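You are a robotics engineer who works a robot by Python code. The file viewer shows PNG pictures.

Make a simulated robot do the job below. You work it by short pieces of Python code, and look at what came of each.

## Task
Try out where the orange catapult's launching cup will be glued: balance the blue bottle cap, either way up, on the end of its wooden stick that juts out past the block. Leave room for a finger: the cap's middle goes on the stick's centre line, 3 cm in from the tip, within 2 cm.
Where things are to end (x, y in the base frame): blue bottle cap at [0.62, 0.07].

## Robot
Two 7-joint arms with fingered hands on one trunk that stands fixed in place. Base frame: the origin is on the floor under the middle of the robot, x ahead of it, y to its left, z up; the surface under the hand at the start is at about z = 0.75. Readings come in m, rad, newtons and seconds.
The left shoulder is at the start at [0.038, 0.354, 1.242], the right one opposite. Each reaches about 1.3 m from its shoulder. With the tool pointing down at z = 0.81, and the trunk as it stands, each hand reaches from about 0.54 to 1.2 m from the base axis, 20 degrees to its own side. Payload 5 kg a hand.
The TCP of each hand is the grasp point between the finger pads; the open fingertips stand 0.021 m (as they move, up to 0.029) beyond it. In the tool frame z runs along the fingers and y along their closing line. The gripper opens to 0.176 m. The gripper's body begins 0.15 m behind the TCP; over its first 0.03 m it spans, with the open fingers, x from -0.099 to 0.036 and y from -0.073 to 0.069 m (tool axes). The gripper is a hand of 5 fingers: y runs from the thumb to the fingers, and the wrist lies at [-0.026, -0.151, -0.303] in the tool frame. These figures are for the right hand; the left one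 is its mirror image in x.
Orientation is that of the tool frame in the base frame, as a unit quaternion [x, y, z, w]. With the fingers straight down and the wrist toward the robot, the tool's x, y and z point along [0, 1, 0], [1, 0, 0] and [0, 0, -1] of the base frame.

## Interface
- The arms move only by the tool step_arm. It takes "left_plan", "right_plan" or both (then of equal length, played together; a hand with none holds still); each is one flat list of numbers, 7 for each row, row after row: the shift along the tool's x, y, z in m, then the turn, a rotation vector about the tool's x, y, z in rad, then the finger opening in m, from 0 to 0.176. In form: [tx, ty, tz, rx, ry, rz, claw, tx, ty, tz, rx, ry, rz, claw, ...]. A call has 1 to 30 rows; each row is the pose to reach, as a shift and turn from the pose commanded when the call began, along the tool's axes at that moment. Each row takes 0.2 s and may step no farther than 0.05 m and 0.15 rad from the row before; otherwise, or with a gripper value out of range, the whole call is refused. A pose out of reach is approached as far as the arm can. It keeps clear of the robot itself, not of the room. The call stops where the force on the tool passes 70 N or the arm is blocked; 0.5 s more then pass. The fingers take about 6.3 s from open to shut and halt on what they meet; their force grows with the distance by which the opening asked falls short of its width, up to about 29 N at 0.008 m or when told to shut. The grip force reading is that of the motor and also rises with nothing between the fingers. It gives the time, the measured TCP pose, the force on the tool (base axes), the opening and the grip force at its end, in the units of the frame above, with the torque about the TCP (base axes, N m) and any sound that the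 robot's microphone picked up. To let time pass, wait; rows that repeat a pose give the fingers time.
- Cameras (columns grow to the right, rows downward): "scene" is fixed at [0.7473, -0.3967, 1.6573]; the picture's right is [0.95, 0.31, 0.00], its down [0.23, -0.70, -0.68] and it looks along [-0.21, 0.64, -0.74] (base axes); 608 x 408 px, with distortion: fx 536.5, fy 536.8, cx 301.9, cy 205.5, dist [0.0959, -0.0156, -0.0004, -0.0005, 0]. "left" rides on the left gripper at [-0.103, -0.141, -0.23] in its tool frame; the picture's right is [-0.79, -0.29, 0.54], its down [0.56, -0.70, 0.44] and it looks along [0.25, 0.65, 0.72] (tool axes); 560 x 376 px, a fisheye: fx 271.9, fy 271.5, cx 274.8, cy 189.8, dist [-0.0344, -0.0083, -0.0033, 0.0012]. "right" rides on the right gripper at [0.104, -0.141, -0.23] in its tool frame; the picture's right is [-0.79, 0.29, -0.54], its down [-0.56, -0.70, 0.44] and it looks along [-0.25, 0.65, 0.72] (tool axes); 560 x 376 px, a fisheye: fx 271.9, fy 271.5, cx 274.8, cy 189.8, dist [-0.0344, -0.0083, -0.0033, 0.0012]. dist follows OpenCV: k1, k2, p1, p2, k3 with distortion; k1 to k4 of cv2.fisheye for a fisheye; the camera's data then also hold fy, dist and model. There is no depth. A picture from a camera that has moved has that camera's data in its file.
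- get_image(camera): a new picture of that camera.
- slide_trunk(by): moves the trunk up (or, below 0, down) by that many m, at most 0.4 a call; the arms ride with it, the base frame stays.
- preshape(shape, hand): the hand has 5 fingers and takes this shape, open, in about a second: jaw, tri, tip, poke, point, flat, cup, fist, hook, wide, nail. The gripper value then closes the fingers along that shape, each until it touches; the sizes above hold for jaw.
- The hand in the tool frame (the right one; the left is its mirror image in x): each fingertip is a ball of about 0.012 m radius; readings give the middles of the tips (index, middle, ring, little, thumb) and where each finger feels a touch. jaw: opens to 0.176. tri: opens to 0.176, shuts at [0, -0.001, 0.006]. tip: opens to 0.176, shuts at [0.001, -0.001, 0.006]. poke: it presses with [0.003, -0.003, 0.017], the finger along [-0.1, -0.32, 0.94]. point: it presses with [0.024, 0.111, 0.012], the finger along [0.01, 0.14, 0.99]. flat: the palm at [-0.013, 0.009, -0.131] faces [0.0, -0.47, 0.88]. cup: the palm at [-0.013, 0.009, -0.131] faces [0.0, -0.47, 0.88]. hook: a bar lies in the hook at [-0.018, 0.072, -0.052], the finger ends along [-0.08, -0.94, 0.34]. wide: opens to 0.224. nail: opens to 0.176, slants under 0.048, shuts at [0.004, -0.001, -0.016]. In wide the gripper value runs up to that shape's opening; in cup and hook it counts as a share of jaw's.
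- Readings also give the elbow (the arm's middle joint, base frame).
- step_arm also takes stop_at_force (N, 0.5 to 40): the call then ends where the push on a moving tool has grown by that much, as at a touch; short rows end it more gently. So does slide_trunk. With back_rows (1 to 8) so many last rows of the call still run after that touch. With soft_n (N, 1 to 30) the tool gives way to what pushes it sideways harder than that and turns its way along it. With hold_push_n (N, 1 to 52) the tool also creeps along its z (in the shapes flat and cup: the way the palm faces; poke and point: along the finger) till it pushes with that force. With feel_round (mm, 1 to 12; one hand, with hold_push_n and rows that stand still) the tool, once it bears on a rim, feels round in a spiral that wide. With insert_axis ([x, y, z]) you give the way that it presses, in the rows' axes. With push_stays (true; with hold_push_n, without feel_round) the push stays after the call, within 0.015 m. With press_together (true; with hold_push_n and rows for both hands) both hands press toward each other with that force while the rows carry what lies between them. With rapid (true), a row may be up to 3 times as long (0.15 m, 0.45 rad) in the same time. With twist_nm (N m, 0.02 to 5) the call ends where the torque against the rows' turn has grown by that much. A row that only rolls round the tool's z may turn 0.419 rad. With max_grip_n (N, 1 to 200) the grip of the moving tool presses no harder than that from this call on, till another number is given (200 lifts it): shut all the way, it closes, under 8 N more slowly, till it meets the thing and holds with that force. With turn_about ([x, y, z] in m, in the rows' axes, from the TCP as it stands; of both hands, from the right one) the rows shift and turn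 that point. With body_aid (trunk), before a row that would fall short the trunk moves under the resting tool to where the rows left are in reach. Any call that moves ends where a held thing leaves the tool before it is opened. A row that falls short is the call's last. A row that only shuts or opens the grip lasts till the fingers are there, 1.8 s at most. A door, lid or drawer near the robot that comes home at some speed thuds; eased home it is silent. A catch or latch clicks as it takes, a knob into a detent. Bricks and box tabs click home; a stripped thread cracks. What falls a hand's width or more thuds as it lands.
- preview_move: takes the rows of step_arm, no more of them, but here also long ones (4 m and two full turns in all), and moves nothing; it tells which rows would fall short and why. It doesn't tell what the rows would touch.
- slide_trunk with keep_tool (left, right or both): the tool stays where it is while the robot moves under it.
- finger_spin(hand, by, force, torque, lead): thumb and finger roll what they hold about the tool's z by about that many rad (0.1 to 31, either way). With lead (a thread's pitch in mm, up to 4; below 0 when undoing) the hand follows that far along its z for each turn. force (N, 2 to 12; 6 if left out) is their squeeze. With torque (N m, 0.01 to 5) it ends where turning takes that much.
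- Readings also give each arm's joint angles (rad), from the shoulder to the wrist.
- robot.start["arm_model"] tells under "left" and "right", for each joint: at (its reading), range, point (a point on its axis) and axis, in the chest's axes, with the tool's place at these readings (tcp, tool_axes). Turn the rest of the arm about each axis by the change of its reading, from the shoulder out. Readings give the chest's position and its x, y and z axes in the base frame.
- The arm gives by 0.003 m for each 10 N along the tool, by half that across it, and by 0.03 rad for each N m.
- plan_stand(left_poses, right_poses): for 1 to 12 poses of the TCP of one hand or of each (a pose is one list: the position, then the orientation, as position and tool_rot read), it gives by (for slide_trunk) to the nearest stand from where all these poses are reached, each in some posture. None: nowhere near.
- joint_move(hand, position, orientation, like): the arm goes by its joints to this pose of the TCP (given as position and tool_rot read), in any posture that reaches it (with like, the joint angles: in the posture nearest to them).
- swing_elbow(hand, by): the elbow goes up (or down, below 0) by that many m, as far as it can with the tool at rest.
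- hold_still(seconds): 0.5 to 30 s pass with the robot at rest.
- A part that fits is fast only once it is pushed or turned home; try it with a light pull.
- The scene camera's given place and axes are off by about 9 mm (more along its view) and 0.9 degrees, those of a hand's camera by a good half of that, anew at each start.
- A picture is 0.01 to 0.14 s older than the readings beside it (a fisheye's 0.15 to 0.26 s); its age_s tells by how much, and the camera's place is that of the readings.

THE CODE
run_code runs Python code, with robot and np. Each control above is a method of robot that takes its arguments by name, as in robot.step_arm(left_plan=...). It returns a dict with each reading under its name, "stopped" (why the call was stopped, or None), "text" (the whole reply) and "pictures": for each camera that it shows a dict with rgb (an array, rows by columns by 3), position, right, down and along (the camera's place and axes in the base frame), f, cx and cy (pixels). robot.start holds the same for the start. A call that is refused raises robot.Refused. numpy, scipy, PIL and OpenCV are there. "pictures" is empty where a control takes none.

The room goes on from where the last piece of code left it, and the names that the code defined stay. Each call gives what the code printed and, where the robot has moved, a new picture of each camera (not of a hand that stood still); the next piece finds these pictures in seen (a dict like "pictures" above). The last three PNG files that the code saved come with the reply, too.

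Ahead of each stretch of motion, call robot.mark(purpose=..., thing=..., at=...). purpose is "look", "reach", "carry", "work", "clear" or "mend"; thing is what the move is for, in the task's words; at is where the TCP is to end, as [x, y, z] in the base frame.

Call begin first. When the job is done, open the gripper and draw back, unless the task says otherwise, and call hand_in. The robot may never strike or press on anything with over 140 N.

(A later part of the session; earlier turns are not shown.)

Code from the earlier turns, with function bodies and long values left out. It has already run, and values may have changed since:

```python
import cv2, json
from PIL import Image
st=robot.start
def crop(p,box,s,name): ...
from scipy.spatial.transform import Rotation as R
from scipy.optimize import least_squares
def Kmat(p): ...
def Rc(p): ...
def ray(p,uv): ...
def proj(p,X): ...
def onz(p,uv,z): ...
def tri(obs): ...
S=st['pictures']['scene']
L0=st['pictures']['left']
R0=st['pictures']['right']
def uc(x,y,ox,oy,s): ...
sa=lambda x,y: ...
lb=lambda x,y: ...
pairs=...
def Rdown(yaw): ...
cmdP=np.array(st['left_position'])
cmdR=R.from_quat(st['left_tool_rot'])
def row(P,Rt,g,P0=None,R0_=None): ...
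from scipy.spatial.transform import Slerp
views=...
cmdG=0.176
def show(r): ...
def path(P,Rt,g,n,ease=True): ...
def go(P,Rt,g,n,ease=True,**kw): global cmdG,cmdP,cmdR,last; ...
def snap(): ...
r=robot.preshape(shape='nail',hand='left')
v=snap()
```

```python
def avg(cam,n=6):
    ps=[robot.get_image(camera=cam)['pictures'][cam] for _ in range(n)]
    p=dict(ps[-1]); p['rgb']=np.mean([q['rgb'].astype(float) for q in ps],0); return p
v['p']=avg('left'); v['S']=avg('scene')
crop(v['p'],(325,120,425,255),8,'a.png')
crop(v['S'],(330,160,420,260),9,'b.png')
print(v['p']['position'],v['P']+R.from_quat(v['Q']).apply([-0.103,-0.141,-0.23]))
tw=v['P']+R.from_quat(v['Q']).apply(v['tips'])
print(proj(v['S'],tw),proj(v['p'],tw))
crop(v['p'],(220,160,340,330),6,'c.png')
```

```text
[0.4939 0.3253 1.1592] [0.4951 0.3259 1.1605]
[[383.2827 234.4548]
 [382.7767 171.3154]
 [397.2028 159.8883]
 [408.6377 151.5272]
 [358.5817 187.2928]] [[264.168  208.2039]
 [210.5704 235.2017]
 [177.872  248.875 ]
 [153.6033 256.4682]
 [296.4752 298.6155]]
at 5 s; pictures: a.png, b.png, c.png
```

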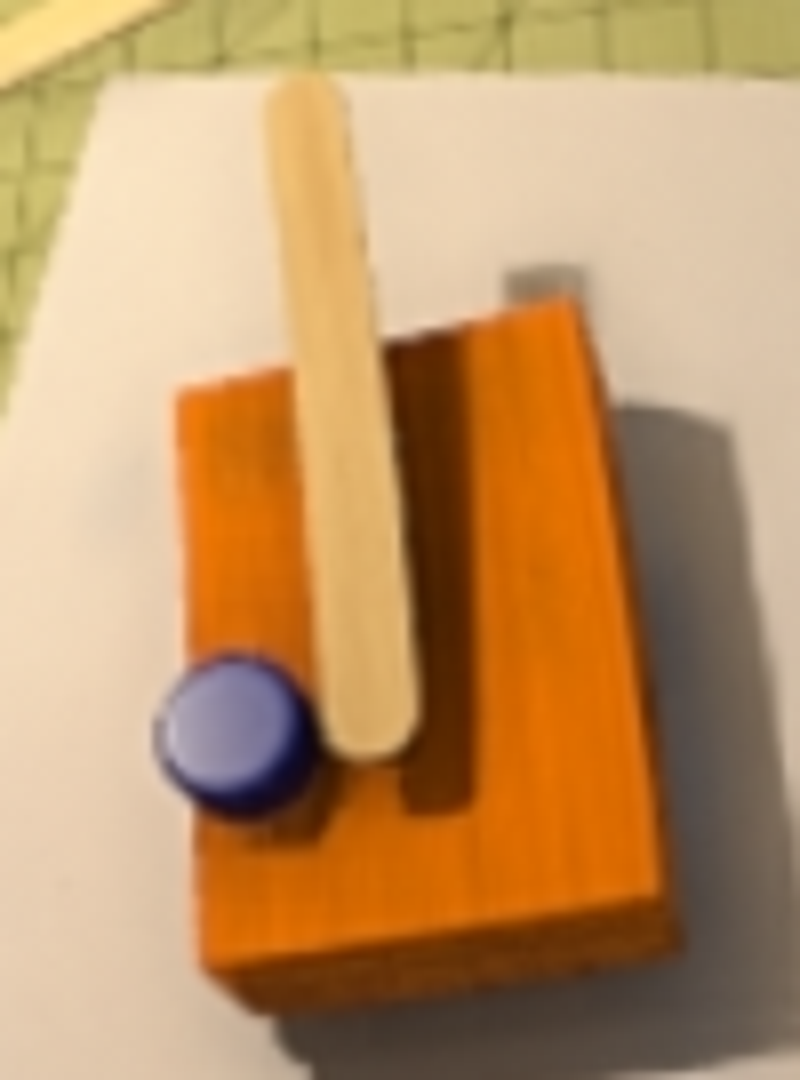

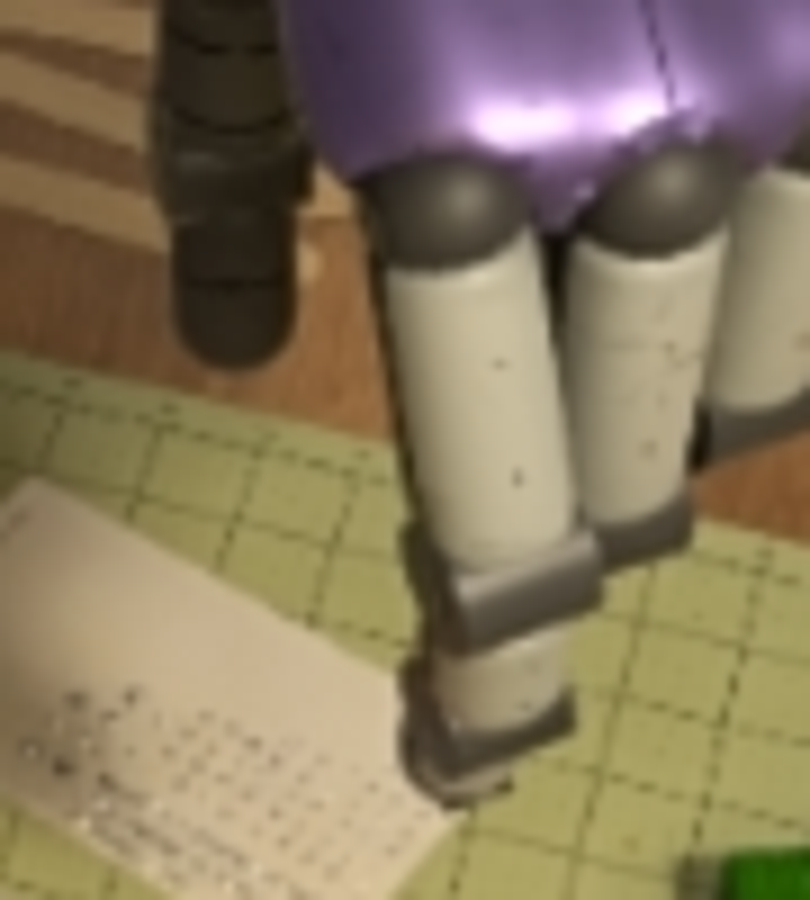

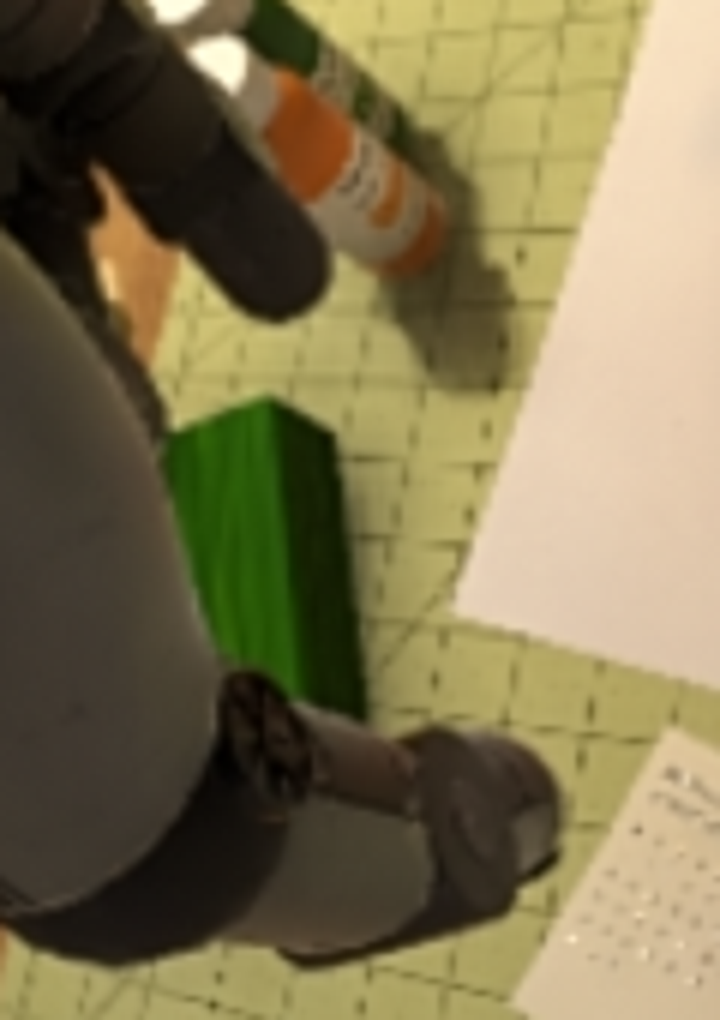

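```python
from PIL import ImageDraw
L1=views[1]['p']; S1=views[1]['S']
s3=lambda x,y:uc(x,y,260,60,3); l3=lambda x,y:uc(x,y,200,0,3); r3=lambda x,y:uc(x,y,0,20,3)
m8=lambda x,y:uc(x,y,325,120,8); m2=lambda x,y:uc(x,y,0,0,2); m6=lambda x,y:uc(x,y,220,160,6)
sg=lambda x,y:uc(x,y,390,240,9); lg=lambda x,y:uc(x,y,400,100,8); rg=lambda x,y:uc(x,y,0,110,8)
cams={'S':S,'L0':L0,'L1':L1,'R0':R0}
obs={
'bFR':{'S':sa(657,235),'L0':lb(356,568),'L1':m8(202,970)},
'bFL':{'S':sa(257,180),'L0':lb(594,862),'L1':m8(661,893)},
'bNR':{'S':sa(592,738),'L0':lb(609,125),'L1':m8(175,391)},
'bNL':{'S':sa(161,680),'L1':m8(573,293)},
'srear':{'S':sa(457,270),'L0':lb(572,575),'L1':m8(374,759)},
'stip':{'S':sa(355,895),'L1':m8(303,72)},
'cap':{'S':sa(584,354),'L0':lb(497,423),'L1':m8(229,727)},
'p1':{'S':s3(414,688),'L0':l3(818,594),'L1':m6(452,613)},
'p2':{'S':s3(128,567),'L0':l3(948,891),'L1':m2(834,584)},
'p3':{'S':m2(463,714),'L1':m2(884,262)},
'p4':{'R0':r3(159,833),'L1':m8(105,76)},
'c1':{'S':s3(381,550),'L0':l3(730,746),'L1':m2(611,652)},
'c2':{'S':s3(316,626),'L0':l3(853,704),'L1':m6(668,727)},
'c3':{'S':s3(152,527),'L0':l3(897,927),'L1':m2(818,637)},
'c4':{'S':s3(221,459),'L0':l3(766,973),'L1':m2(756,739)},
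'g1':{'S':sg(580,118),'L0':lg(76,668)},
'g2':{'S':sg(187,135),'L0':lg(378,845)},
'g3':{'S':sg(320,622),'L0':lg(595,415),'L1':m6(270,396)},
'g4':{'S':sg(735,598),'L0':lg(305,280),'R0':rg(165,205)},
'bo':{'S':sg(273,694),'L0':l3(901,341),'R0':rg(57,548)},
'bg':{'S':s3(507,836),'L0':l3(905,296),'R0':rg(199,574),'L1':m2(502,315)},
'gtip':{'S':sg(634,783),'L0':lg(512,125),'R0':rg(228,330)},
'pu1':{'L0':l3(731,144),'R0':r3(459,341)},
'pu2':{'L0':l3(793,190),'R0':r3(372,409)},
'pu3':{'L0':l3(877,148),'R0':r3(498,531)},
'ru1':{'L0':l3(428,321),'R0':r3(235,126)},
'ru2':{'L0':l3(669,156),'R0':r3(475,298)},
'bone':{'L0':l3(965,339),'R0':r3(211,670),'L1':m2(586,287)},
'bone2':{'R0':r3(185,933),'L1':m2(716,223)},
}
def montage(cam,name,h=8,s=10,keys=None):
    ks=[k for k in obs if cam in obs[k] and (keys is None or k in keys)]; W=2*h*s; nc=6
    out=Image.new('RGB',(W*nc,W*((len(ks)+nc-1)//nc)))
    for i,k in enumerate(ks):
        u,w=obs[k][cam]
        M=np.array([[1/s,0,u-(W/2)/s],[0,1/s,w-(W/2)/s]])
        t=cv2.warpAffine(cams[cam]['rgb'].astype(np.uint8),M,(W,W),flags=cv2.INTER_CUBIC|cv2.WARP_INVERSE_MAP)
        im=Image.fromarray(t); d=ImageDraw.Draw(im); d.ellipse([W/2-2,W/2-2,W/2+2,W/2+2],fill=(0,255,255)); d.text((3,3),k,fill=(255,0,255))
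        out.paste(im,(W*(i%nc),W*(i//nc)))
    out.save(name)
def corr(p,e):
    q=dict(p); M=Rc(p); q['position']=np.array(p['position'])+M@e[:3]; M2=M@R.from_rotvec(e[3:]).as_matrix()
    q['right'],q['down'],q['along']=M2.T; return q
known=[]  # (cam, X, uv, sigma)
flat=['p1','p2','p3','p4','c1','c2','c3','c4']
def BA(verbose=True):
    ks=list(obs); cs=list(cams)
    X0=np.array([tri([(cams[c],uv) for c,uv in obs[k].items()])[0] for k in ks])
    n=18+6*len(cs)+2
    def unpack(x):
        cc={}
        for i,c in enumerate(cs):
            e={'S':x[0:6],'L':x[6:12],'R':x[12:18]}[c[0]]+x[18+6*i:24+6*i]
            cc[c]=corr(cams[c],e)
        return cc,dict(zip(ks,x[n:].reshape(-1,3)))
    def f(x):
        cc,X=unpack(x); r=[]
        for c in cs:
            kk=[k for k in ks if c in obs[k]]
            if kk: r+=list(((proj(cc[c],[X[k] for k in kk])-np.array([obs[k][c] for k in kk]))/0.35).ravel())
        for c,Xk,uv,sg_ in known: r+=list((proj(cc[c],Xk)[0]-uv)/sg_)
        r+=list(x[0:3]/np.array([.005,.005,.008]))+list(x[3:6]/.009)
        r+=list(x[6:9]/.003)+list(x[9:12]/.005)+list(x[12:15]/.003)+list(x[15:18]/.005)
        for i in range(len(cs)): r+=list(x[18+6*i:21+6*i]/.0008)+list(x[21+6*i:24+6*i]/.002)
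        r+=[(X[k][2]-x[n-2])/.0005 for k in flat]+[(x[n-2]-.753)/.005]
        r+=[(X[k][2]-x[n-1])/.0003 for k in('bFR','bFL','bNR','bNL')]
        return np.array(r)
    x0=np.r_[np.zeros(n-2),.75,.783,X0.ravel()]
    s=least_squares(f,x0,loss='soft_l1',f_scale=2,x_scale=.001)
    cc,X=unpack(s.x); C=np.linalg.inv(s.jac.T@s.jac); sd=np.sqrt(np.diag(C))
    if verbose:
        print('cost',s.cost,'S',s.x[:6],'L',s.x[6:12],'R',s.x[12:18],'z',s.x[n-2:n],sd[n-2:n])
        for i,k in enumerate(ks): print(k,X[k],sd[n+3*i:n+3*i+3],{c:np.round(proj(cc[c],X[k])[0]-uv,1).tolist() for c,uv in obs[k].items()})
        for c,Xk,uv,_ in known: print('known',c,proj(cc[c],Xk)[0]-uv)
    return cc,X,s.x
cc,X,xs=BA()
montage('S','a.png');montage('L0','b.png');montage('L1','c.png')
for w in views:
    Rt=R.from_quat(w['Q']); print(Rt.inv().apply(w['p']['position']-w['P']),(Rt.inv().as_matrix()@Rc(w['p'])).T)
```

```text
cost 40.32579166781731 S [ 0.0022 -0.0031  0.0032  0.0062  0.0042 -0.0086] L [-0.0009  0.0019  0.0042 -0.0096 -0.0014  0.0049] R [ 0.0028  0.0015 -0.0043 -0.0006 -0.0049  0.0015] z [0.7505 0.7882] [0.0031 0.003 ]
bFR [0.6353 0.2244 0.7881] [0.0018 0.0017 0.003 ] {'S': [-0.2, -0.3], 'L0': [-0.3, 0.0], 'L1': [-0.1, -0.3]}
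bFL [0.5491 0.2098 0.7882] [0.0017 0.0017 0.003 ] {'S': [0.4, -0.1], 'L0': [0.5, -0.0], 'L1': [0.1, 0.1]}
bNR [0.6565 0.1006 0.7883] [0.002 0.002 0.003] {'S': [0.1, 0.3], 'L0': [-0.0, 0.5], 'L1': [-0.1, -0.0]}
bNL [0.57   0.0856 0.7882] [0.0019 0.0021 0.003 ] {'S': [0.1, 0.1], 'L1': [0.1, 0.0]}
srear [0.6    0.1899 0.8047] [0.0018 0.0018 0.003 ] {'S': [0.0, -0.2], 'L0': [-0.8, -0.8], 'L1': [0.8, -0.0]}
stip [0.6242 0.0404 0.8129] [0.002  0.0022 0.0029] {'S': [-0.5, 0.0], 'L1': [-0.5, 0.2]}
cap [0.6318 0.1812 0.7998] [0.0018 0.0018 0.003 ] {'S': [0.4, 0.0], 'L0': [0.3, 0.2], 'L1': [0.0, -0.0]}
p1 [0.7439 0.2571 0.7501] [0.0021 0.0019 0.0032] {'S': [-0.1, -0.8], 'L0': [-0.1, -0.8], 'L1': [0.3, -0.1]}
p2 [0.5303 0.29   0.7506] [0.0017 0.0016 0.0032] {'S': [-0.2, 0.1], 'L0': [-0.1, 0.2], 'L1': [-0.2, -0.1]}
p3 [0.487  0.014  0.7503] [0.002  0.0023 0.0031] {'S': [0.1, -0.2], 'L1': [0.0, -0.3]}
p4 [ 0.7007 -0.0186  0.7509] [0.0023 0.0025 0.0031] {'R0': [0.3, -0.0], 'L1': [0.2, 0.4]}
c1 [0.6987 0.3643 0.7504] [0.002  0.0018 0.0032] {'S': [0.1, 0.1], 'L0': [0.5, 0.1], 'L1': [-0.3, 0.2]}
c2 [0.6702 0.2831 0.7506] [0.0019 0.0017 0.0032] {'S': [-0.1, 0.1], 'L0': [-0.0, -0.0], 'L1': [-0.0, 0.1]}
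c3 [0.5357 0.3297 0.7508] [0.0016 0.0016 0.0032] {'S': [-0.2, 0.4], 'L0': [-0.2, 0.1], 'L1': [-0.0, 0.0]}
c4 [0.5646 0.4121 0.7505] [0.0017 0.0017 0.0032] {'S': [-0.0, -0.0], 'L0': [0.0, 0.0], 'L1': [-0.0, -0.0]}
g1 [0.8345 0.3529 0.7875] [0.0024 0.002  0.0033] {'S': [-0.3, 0.1], 'L0': [-0.3, -0.2]}
g2 [0.7523 0.3201 0.7868] [0.0021 0.0018 0.0032] {'S': [-0.0, 0.0], 'L0': [-0.0, -0.0]}
g3 [0.8014 0.2033 0.7859] [0.0023 0.002  0.0031] {'S': [-0.1, 0.0], 'L0': [-0.2, 0.2], 'L1': [-0.1, -0.2]}
g4 [0.8819 0.2365 0.7871] [0.0026 0.0021 0.0032] {'S': [0.2, 0.2], 'L0': [0.1, 0.1], 'R0': [-0.3, -0.1]}
bo [0.7911 0.1351 0.858 ] [0.0022 0.0021 0.0028] {'S': [-0.2, 0.2], 'L0': [-0.0, 0.0], 'R0': [-0.1, -0.2]}
bg [0.8116 0.1004 0.8572] [0.0023 0.0021 0.0028] {'S': [-0.1, -0.1], 'L0': [0.4, 0.2], 'R0': [0.3, -0.2], 'L1': [-0.2, 0.0]}
gtip [0.8644 0.17   0.8119] [0.0025 0.0022 0.0031] {'S': [0.5, -0.1], 'L0': [0.3, 0.1], 'R0': [-0.1, 0.2]}
pu1 [1.0865 0.0034 0.7811] [0.0039 0.003  0.0037] {'L0': [0.1, 0.1], 'R0': [0.0, -0.1]}
pu2 [0.9984 0.0151 0.7837] [0.0034 0.0028 0.0035] {'L0': [-0.2, -0.2], 'R0': [-0.1, 0.2]}
pu3 [ 0.9786 -0.102   0.7862] [0.0035 0.0031 0.0038] {'L0': [-0.4, -0.2], 'R0': [-0.1, 0.3]}
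ru1 [1.158  0.3464 0.7457] [0.0045 0.0028 0.0042] {'L0': [0.1, 0.1], 'R0': [0.0, -0.1]}
ru2 [1.1588 0.0314 0.7441] [0.0045 0.0031 0.0041] {'L0': [0.1, 0.1], 'R0': [0.1, -0.1]}
bone [0.8039 0.0033 0.7548] [0.0025 0.0025 0.0033] {'L0': [0.1, -0.2], 'R0': [-0.0, -0.0], 'L1': [0.1, 0.2]}
bone2 [ 0.6581 -0.0583  0.7529] [0.0023 0.0026 0.0033] {'R0': [-0.0, 0.1], 'L1': [-0.1, 0.1]}
[-0.1049 -0.1404 -0.2301] [[-0.7907 -0.2851  0.5418]
 [ 0.557  -0.7022  0.4434]
 [ 0.2541  0.6524  0.714 ]]
[-0.1043 -0.1412 -0.2287] [[-0.7898 -0.2876  0.5417]
 [ 0.5589 -0.7013  0.4425]
 [ 0.2527  0.6523  0.7146]]
at 5 s; pictures: a.png, b.png, c.png
```

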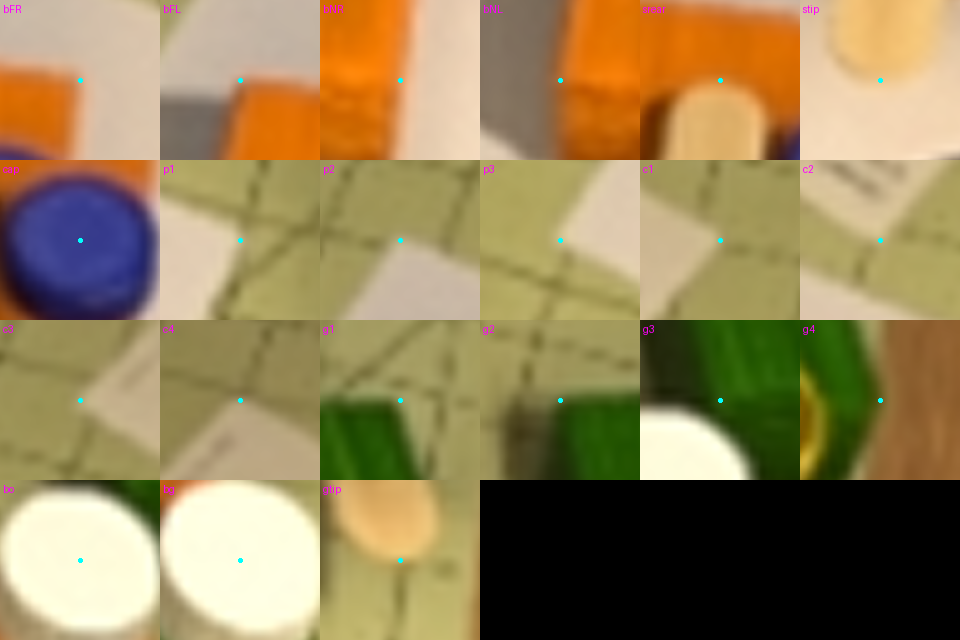

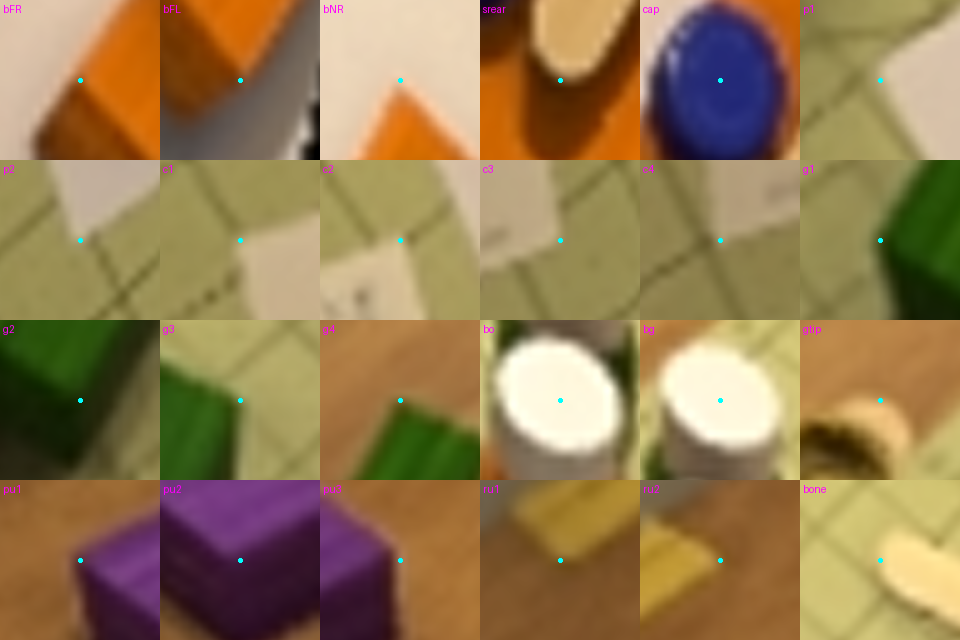

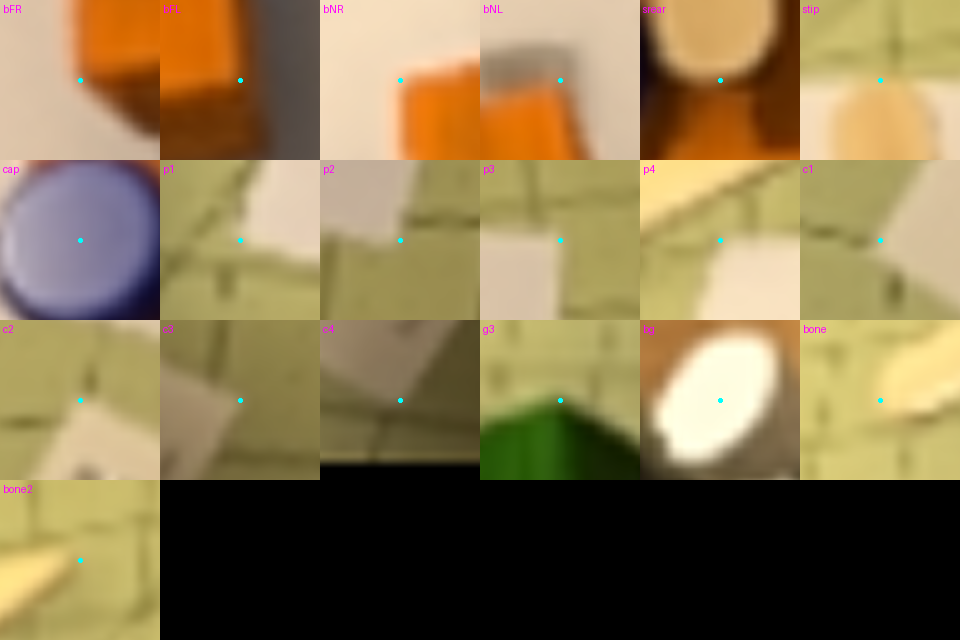

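```python
go([0.631,0.181,0.835],Rdown(-80.5),0.042,10)
v=snap(); v['p']=avg('left'); v['S']=avg('scene')
crop(v['p'],(240,130,400,320),6,'a.png')
crop(v['S'],(280,220,380,360),8,'b.png')
crop(v['p'],(200,60,500,376),3,'c.png')
tw=v['P']+R.from_quat(v['Q']).apply(v['tips']); print(tw)
```

```text
stopped None
time_s 7.4
left_position [0.6318, 0.1813, 0.8371]
left_tool_rot [0.996, 0.086, 0.0, -0.002]
left_contact_force [-0.1, 0.6, 0.4]
left_moment [-0.01, -0.04, 0.0]
left_grip_width 0.0454
left_gripper_force 1.3
left_shape nail
left_fingertips [[-0.0032, 0.034, -0.0137], [0.0141, -0.0066, -0.0833], [0.0436, -0.0118, -0.0966], [0.0638, -0.0137, -0.1088], [-0.0016, -0.0356, -0.0158]]
left_joint angles [0.73, 0.583, -0.567, 1.988, 1.272, -1.555, -0.476]
left_elbow [0.3256, 0.6117, 0.9238]
left joints allow a turn about the tool's z of [2.967, -1.571]
chest position [0.0353, 0.0015, 1.2433]
[[0.6345 0.1472 0.8507]
 [0.6446 0.1899 0.9204]
 [0.6728 0.2    0.9338]
 [0.6923 0.2053 0.946 ]
 [0.6241 0.216  0.853 ]]
at 7 s; pictures: scene, left, a.png, b.png, c.png
```

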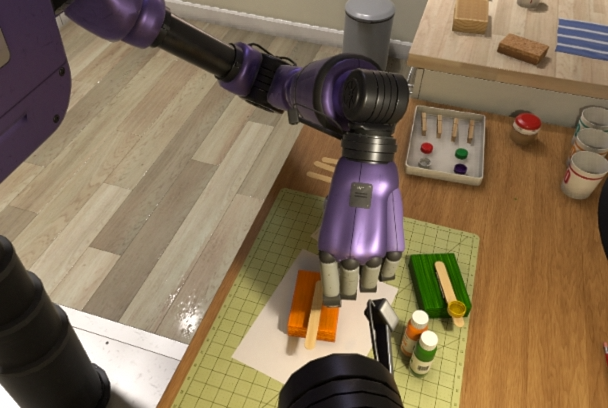

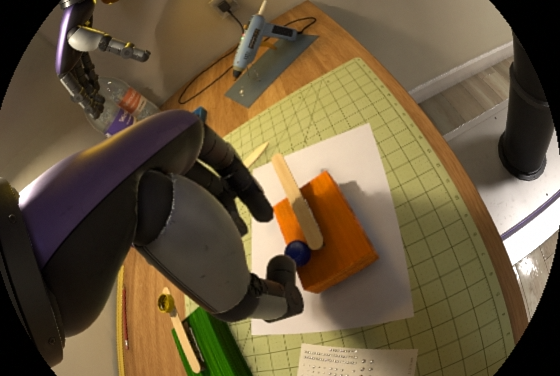

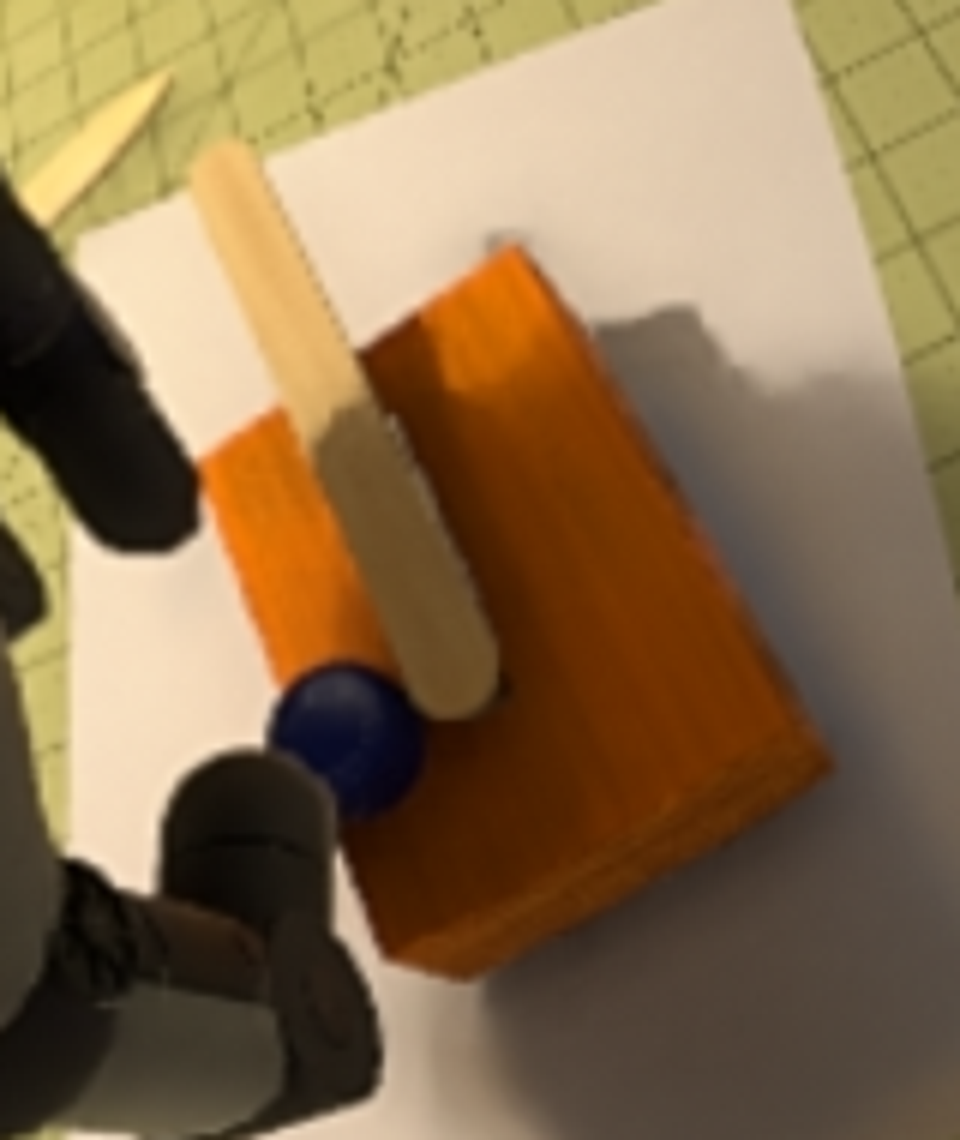

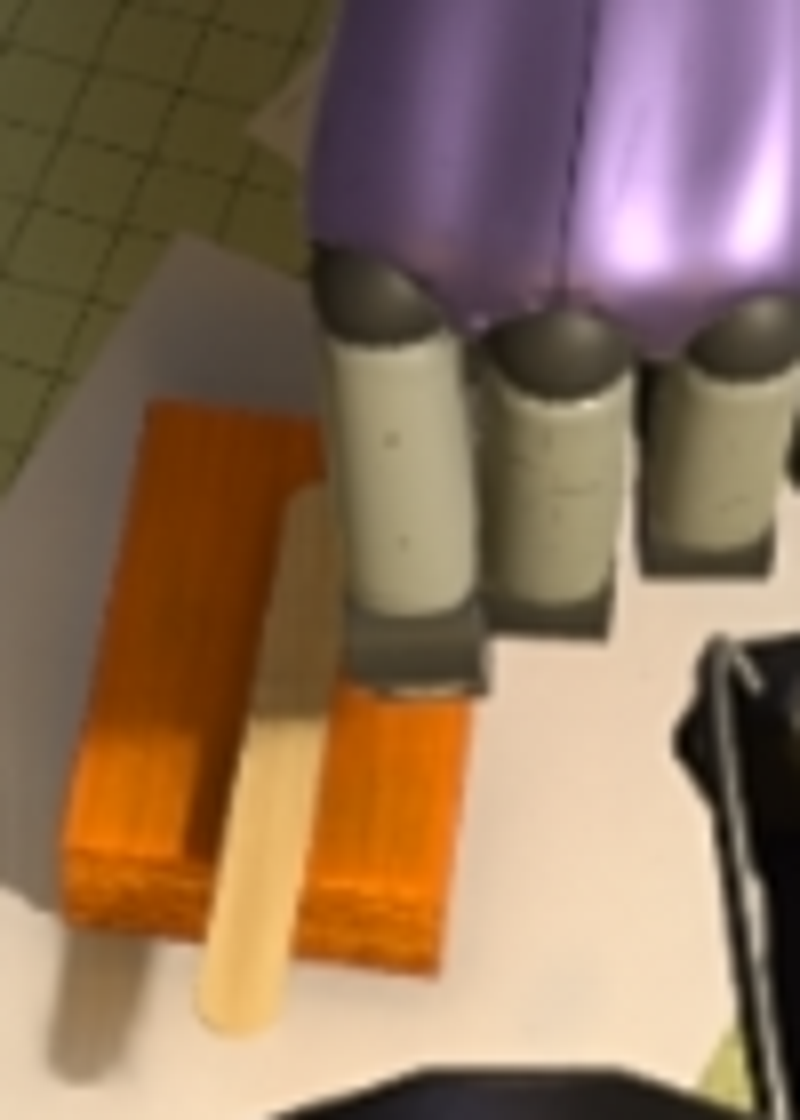

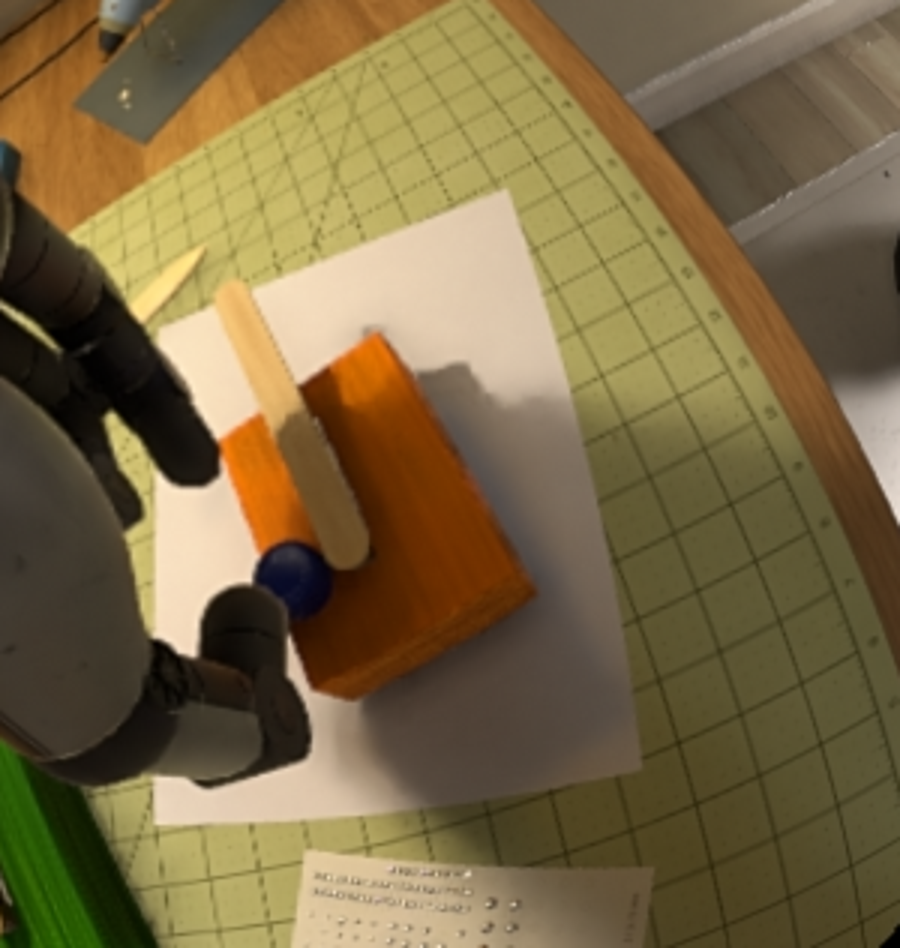

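```python
a=robot.get_image(camera='left'); print(a['text'], a.keys())
L2=views[2]['p']; cams['L2']=L2
print(L2['position'], v['P']+R.from_quat(v['Q']).apply([-0.1045,-0.141,-0.2297]))
n6=lambda x,y:uc(x,y,240,130,6); n3=lambda x,y:uc(x,y,200,60,3)
for k,uv in {'bFR':n6(384,958),'bFL':n6(800,724),'bNR':n6(198,462),'bNL':n6(517,240),'stip':n6(214,141),'srear':n6(466,717),'cap':n6(334,733),'p1':n3(154,824),'p2':n3(641,770),'p3':n3(508,189),'p4':n6(76,240),'c2':n3(305,850),'c3':n3(654,868),'bone2':n6(173,70)}.items(): obs[k]['L2']=uv
obs['srear']['L0']=lb(562,572); obs['srear']['L1']=m8(378,759); obs['stip']['S']=sa(352,894); obs['stip']['L1']=m8(301,72)
obs['p1']['S']=(obs['p1']['S'][0],obs['p1']['S'][1]-.3);obs['p1']['L0']=(obs['p1']['L0'][0],obs['p1']['L0'][1]-.3);obs['bFR']['S']=sa(657,232)
cc,X,xs=BA()
def overlay(p,box,s,name,curves=(),balls=(),gamma=1.0):
    img=(255*(p['rgb']/255.)**gamma).astype(np.uint8)
    im=Image.fromarray(img).crop(box); im=im.resize((im.width*s,im.height*s),Image.BICUBIC); d=ImageDraw.Draw(im)
    T=lambda uv:[((u-box[0]+.5)*s-.5,(w-box[1]+.5)*s-.5) for u,w in uv]
    curves=list(curves)
    for c,r_ in balls:
        a=c-p['position'];a/=np.linalg.norm(a);e1=np.cross(a,[0,0,1]);e1/=np.linalg.norm(e1);e2=np.cross(a,e1);t=np.linspace(0,2*np.pi,30)
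        curves.append(c+r_*(np.outer(np.cos(t),e1)+np.outer(np.sin(t),e2)))
    for c in curves:
        for u,w in T(proj(p,c)): d.ellipse([u-1,w-1,u+1,w+1],fill=(0,255,255))
    im.save(name)
def circ(c,r_,n=30):
    t=np.linspace(0,2*np.pi,n); return np.array(c)+r_*np.c_[np.cos(t),np.sin(t),0*t]
def tipsW(w): return w['P']+R.from_quat(w['Q']).apply(w['tips'])
t2=tipsW(views[2]);t1=tipsW(views[1])
overlay(cc['L2'],(235,180,335,300),9,'a.png',[circ(X['cap'],.015),circ([*X['cap'][:2],X['bFR'][2]],.015)],[(t2[0],.012),(t2[4],.012)],.6)
overlay(cc['L1'],(235,180,385,330),7,'b.png',[circ(X['cap'],.015),circ([*X['cap'][:2],X['bFR'][2]],.015)],[(t1[0],.012),(t1[4],.012)],.6)
q=dict(cc['S']);q['rgb']=S1['rgb']
overlay(q,(310,165,410,310),7,'c.png',[circ(X['cap'],.015),circ([*X['cap'][:2],X['bFR'][2]],.015)],[(t1[0],.012),(t1[4],.012)],.6)
```

```text
taken dict_keys(['stopped', 'text', 'taken', 'pictures'])
[0.5068 0.3008 1.0684] [0.5048 0.3014 1.0673]
cost 53.74932645829384 S [ 0.0027 -0.0033  0.0057  0.0068  0.0044 -0.0076] L [-0.0012  0.0032  0.005  -0.0057  0.0004  0.0027] R [ 0.0018  0.0012 -0.005   0.0006 -0.0044  0.0014] z [0.753  0.7902] [0.003  0.0029]
bFR [0.6356 0.2242 0.7902] [0.0014 0.0014 0.0029] {'S': [-0.3, -0.0], 'L0': [-0.3, -0.1], 'L1': [-0.1, -0.5], 'L2': [0.2, 0.3]}
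bFL [0.5493 0.2099 0.7901] [0.0013 0.0014 0.0029] {'S': [0.2, -0.1], 'L0': [0.6, 0.1], 'L1': [0.6, -0.0], 'L2': [-0.4, 0.2]}
bNR [0.6564 0.1011 0.7903] [0.0016 0.0018 0.0029] {'S': [-0.0, 0.2], 'L0': [-0.1, 0.7], 'L1': [0.2, 0.1], 'L2': [-0.5, -0.1]}
bNL [0.5703 0.0861 0.7902] [0.0015 0.0018 0.0029] {'S': [0.0, 0.0], 'L1': [0.2, 0.1], 'L2': [-0.1, -0.0]}
srear [0.6014 0.1905 0.8066] [0.0014 0.0015 0.0029] {'S': [0.5, -0.3], 'L0': [-0.2, -0.9], 'L1': [-0.2, 0.2], 'L2': [1.3, -0.4]}
stip [0.624  0.0407 0.8155] [0.0017 0.002  0.0028] {'S': [-0.5, 0.0], 'L1': [-0.0, -0.2], 'L2': [-0.2, 0.4]}
cap [0.6317 0.1812 0.8015] [0.0015 0.0015 0.0029] {'S': [0.2, 0.1], 'L0': [0.4, 0.3], 'L1': [0.4, -0.1], 'L2': [-0.3, 0.2]}
p1 [0.744  0.2567 0.7528] [0.0017 0.0015 0.003 ] {'S': [0.0, -0.6], 'L0': [-0.2, -0.7], 'L1': [0.0, -0.1], 'L2': [0.4, -0.1]}
p2 [0.5315 0.2902 0.753 ] [0.0012 0.0013 0.003 ] {'S': [0.0, -0.1], 'L0': [-0.3, 0.1], 'L1': [-0.4, 0.2], 'L2': [0.1, -0.5]}
p3 [0.4879 0.0146 0.7528] [0.0016 0.0021 0.003 ] {'S': [0.1, -0.1], 'L1': [-0.1, -0.3], 'L2': [0.1, -0.0]}
p4 [ 0.7015 -0.0179  0.7533] [0.002  0.0022 0.003 ] {'R0': [0.3, -0.2], 'L1': [-0.1, 0.6], 'L2': [0.4, -0.4]}
c1 [0.6987 0.3635 0.7528] [0.0016 0.0015 0.003 ] {'S': [0.0, 0.0], 'L0': [0.5, 0.1], 'L1': [-0.3, 0.2]}
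c2 [0.6703 0.2825 0.753 ] [0.0015 0.0014 0.003 ] {'S': [-0.2, 0.1], 'L0': [0.0, -0.1], 'L1': [0.0, -0.0], 'L2': [-0.0, 0.1]}
c3 [0.5363 0.3293 0.7532] [0.0012 0.0013 0.003 ] {'S': [-0.3, 0.4], 'L0': [-0.2, 0.2], 'L1': [0.2, 0.1], 'L2': [-0.3, 0.1]}
c4 [0.5654 0.4111 0.753 ] [0.0013 0.0013 0.003 ] {'S': [-0.0, -0.0], 'L0': [0.1, -0.0], 'L1': [-0.0, 0.1]}
g1 [0.8341 0.3521 0.7894] [0.002  0.0017 0.0032] {'S': [-0.4, 0.1], 'L0': [-0.3, -0.2]}
g2 [0.7521 0.3196 0.7887] [0.0017 0.0015 0.0031] {'S': [-0.1, 0.0], 'L0': [-0.1, -0.0]}
g3 [0.801 0.203 0.788] [0.0019 0.0017 0.003 ] {'S': [-0.1, 0.0], 'L0': [-0.2, 0.2], 'L1': [-0.1, -0.3]}
g4 [0.8812 0.236  0.7893] [0.0022 0.0019 0.0031] {'S': [0.2, 0.1], 'L0': [0.1, 0.1], 'R0': [-0.3, -0.0]}
bo [0.7908 0.1351 0.8598] [0.0019 0.0018 0.0028] {'S': [-0.2, 0.2], 'L0': [-0.1, -0.0], 'R0': [-0.1, -0.2]}
bg [0.8112 0.1006 0.8591] [0.002  0.0019 0.0028] {'S': [-0.0, -0.1], 'L0': [0.3, 0.3], 'R0': [0.3, -0.2], 'L1': [-0.1, -0.0]}
gtip [0.8638 0.1697 0.8141] [0.0022 0.0019 0.003 ] {'S': [0.5, -0.1], 'L0': [0.3, 0.1], 'R0': [-0.1, 0.2]}
pu1 [1.0843 0.0038 0.785 ] [0.0036 0.0027 0.0035] {'L0': [0.1, 0.1], 'R0': [0.0, -0.1]}
pu2 [0.9968 0.0154 0.7872] [0.003  0.0025 0.0033] {'L0': [-0.2, -0.1], 'R0': [-0.1, 0.2]}
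pu3 [ 0.9769 -0.101   0.7903] [0.0032 0.0028 0.0035] {'L0': [-0.4, -0.2], 'R0': [-0.1, 0.3]}
ru1 [1.1557 0.3451 0.749 ] [0.0041 0.0026 0.004 ] {'L0': [0.1, 0.1], 'R0': [0.0, -0.1]}
ru2 [1.1561 0.0316 0.7484] [0.0041 0.0029 0.0038] {'L0': [0.2, 0.2], 'R0': [0.1, -0.2]}
bone [0.8036 0.0037 0.7577] [0.0022 0.0023 0.0031] {'L0': [0.0, -0.2], 'R0': [-0.0, 0.1], 'L1': [0.1, 0.1]}
bone2 [ 0.6586 -0.0578  0.7561] [0.002  0.0023 0.0031] {'R0': [-0.1, 0.2], 'L1': [-0.4, -0.0], 'L2': [0.1, 0.1]}
at 7 s; pictures: a.png, b.png, c.png
```

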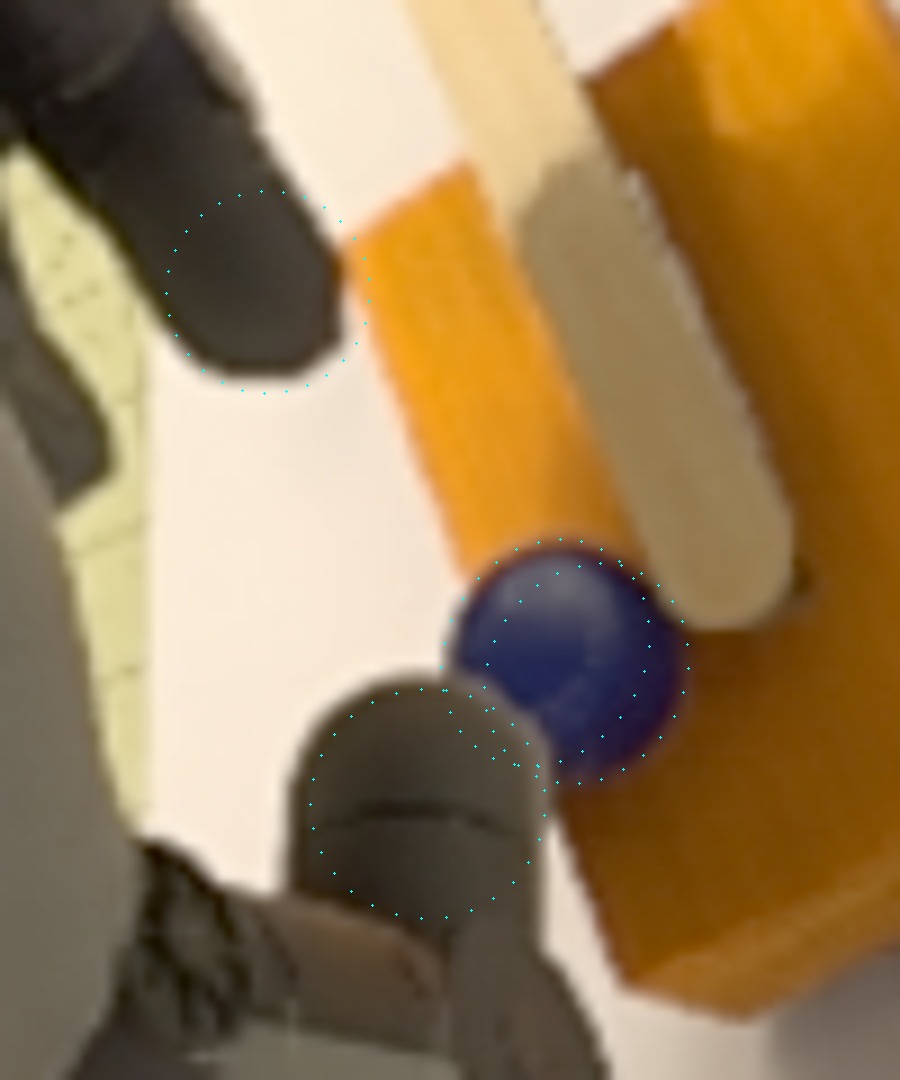

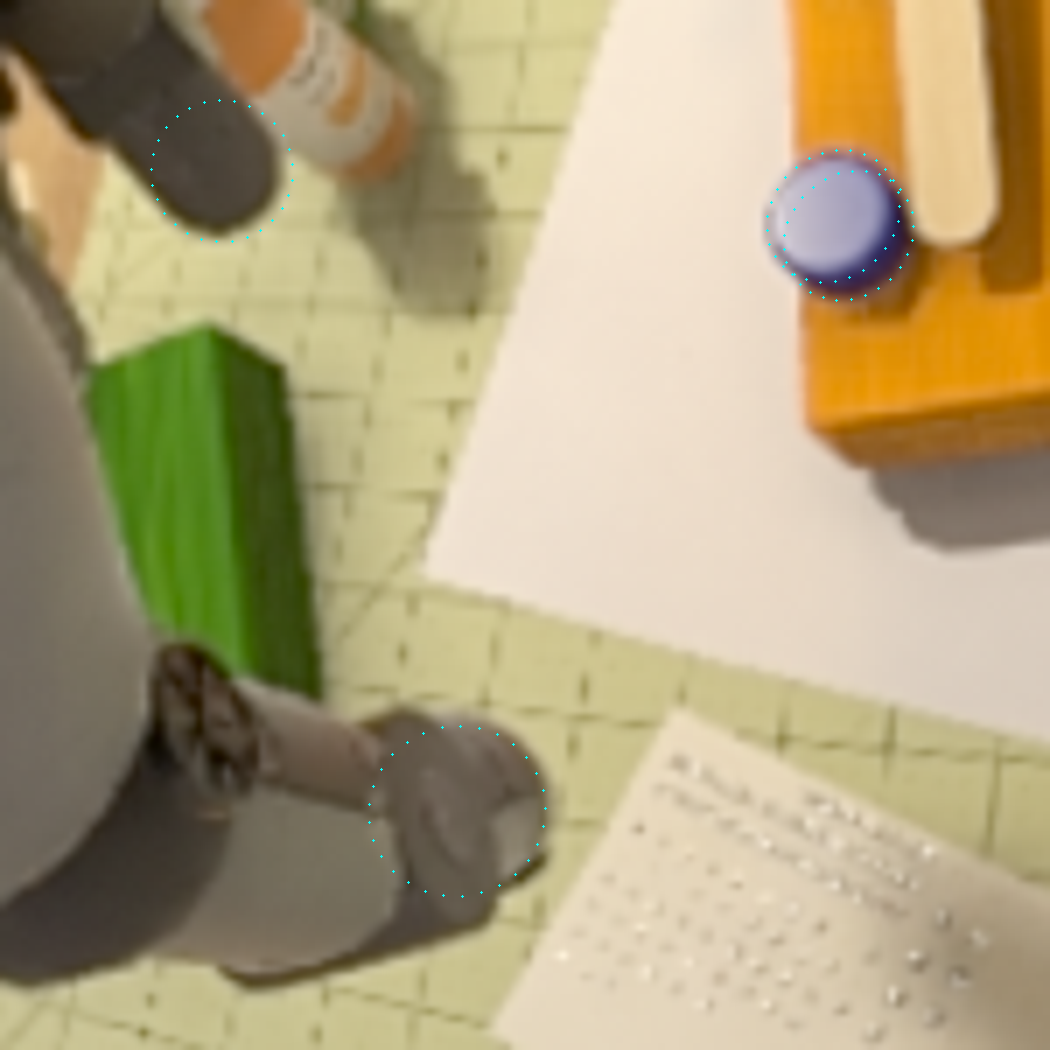

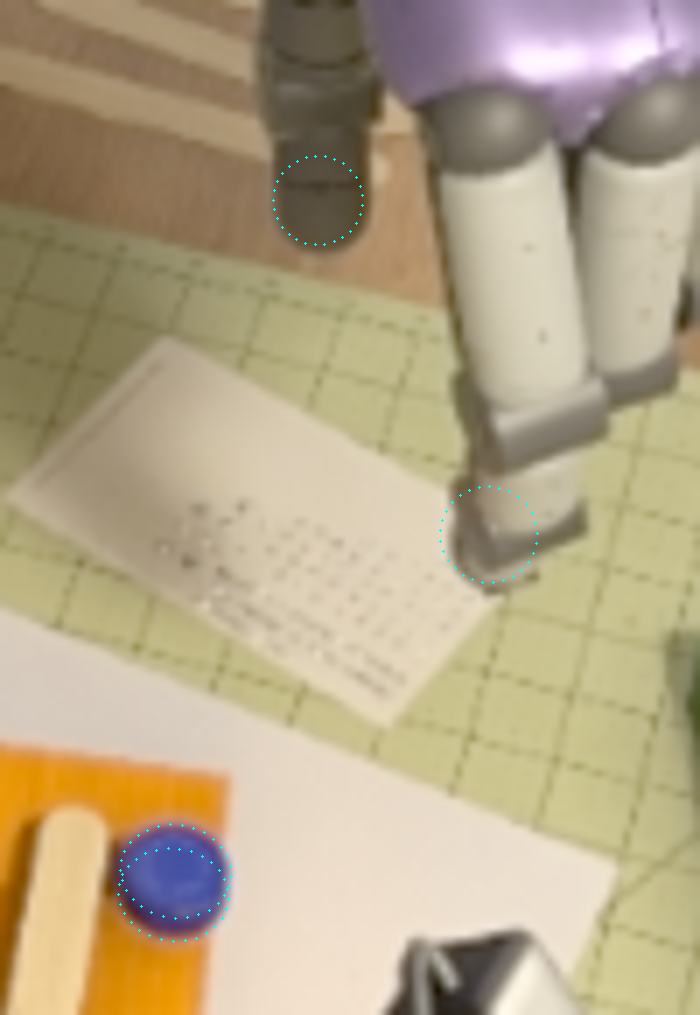

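```python
Rg=Rdown(-80.5)
rows=[]
zs=np.r_[0.827,0.819,0.811,0.804,0.798,0.794,0.791,0.7885,0.786,0.7835,0.781]
for i,z in enumerate(zs):
    s=min(1,(i+1)/3); rows+=row([0.631+0.0027*s,0.181-0.0003*s,z],Rg,0.042)
last=robot.step_arm(left_plan=rows,stop_at_force=2.5); print(last['text'])
v=snap(); v['p']=avg('left')
pc=corr(v['p'],xs[6:12]); t=tipsW(v); print(t)
overlay(pc,(225,180,335,300),9,'a.png',[circ(X['cap'],.015),circ([*X['cap'][:2],X['bFR'][2]],.015),np.array([X[k] for k in('bFR','bFL','bNR','bNL','srear')])],[(t[0],.012),(t[4],.012)],.6)
```

```text
time_s: 10.3
left_position: [0.6343, 0.1815, 0.7904]
left_tool_rot: [0.997, 0.082, 0.0, -0.001]
left_contact_force: [-0.2, -0.3, 1.4]
left_moment: [-0.06, -0.03, 0.02]
left_grip_width: 0.0412
left_gripper_force: 0.0
left_shape: nail
left_fingertips: [[-0.0023, 0.0332, -0.0149], [0.0158, -0.0066, -0.082], [0.0437, -0.0118, -0.0963], [0.0638, -0.0137, -0.1088], [-0.0016, -0.0351, -0.0165]]
left_touch: [[-0.0091, 0.0276, -0.0012], -, -, -, -]
left_joint angles: [0.677, 0.585, -0.586, 1.953, 1.243, -1.499, -0.539]
left_elbow: [0.3065, 0.6128, 0.9059]
right_position: [0.8831, -0.2402, 1.0048]
right_tool_rot: [0.707, 0.707, -0.001, -0.001]
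right_contact_force: [0.0, 0.2, 0.6]
right_moment: [-0.03, 0.0, 0.03]
right_grip_width: 0.1756
right_gripper_force: 0.1
right_shape: jaw
right_fingertips: [[0.0104, 0.0998, 0.0057], [-0.0192, 0.1, 0.0066], [-0.0484, 0.1008, -0.0006], [-0.0747, 0.0986, -0.0318], [-0.0002, -0.1008, 0.0039]]
right_joint angles: [1.059, 0.307, -0.508, 1.709, 0.436, -1.841, 0.546]
right_elbow: [0.4564, -0.4867, 1.0066]
left joints allow a turn about the tool's z of: [2.967, -1.745]
trunk travel left (down, up): [-0.402, 0.399]
chest position: [0.0353, 0.0014, 1.2432]
chest axes: [[0.9965, -0.0001, -0.0837], [0.0001, 1.0, 0.0], [0.0837, 0.0, 0.9965]]
stopped in row 10 (left hand): the force on the tool changed by as much as was asked; the commanded pose now lies on the row's line, as far along as the tool got
[[0.6375 0.1483 0.8052]
 [0.6488 0.1904 0.8724]
 [0.6755 0.2001 0.8867]
 [0.695  0.2052 0.8992]
 [0.627  0.2158 0.807 ]]
at 10 s; pictures: scene, left, a.png
```

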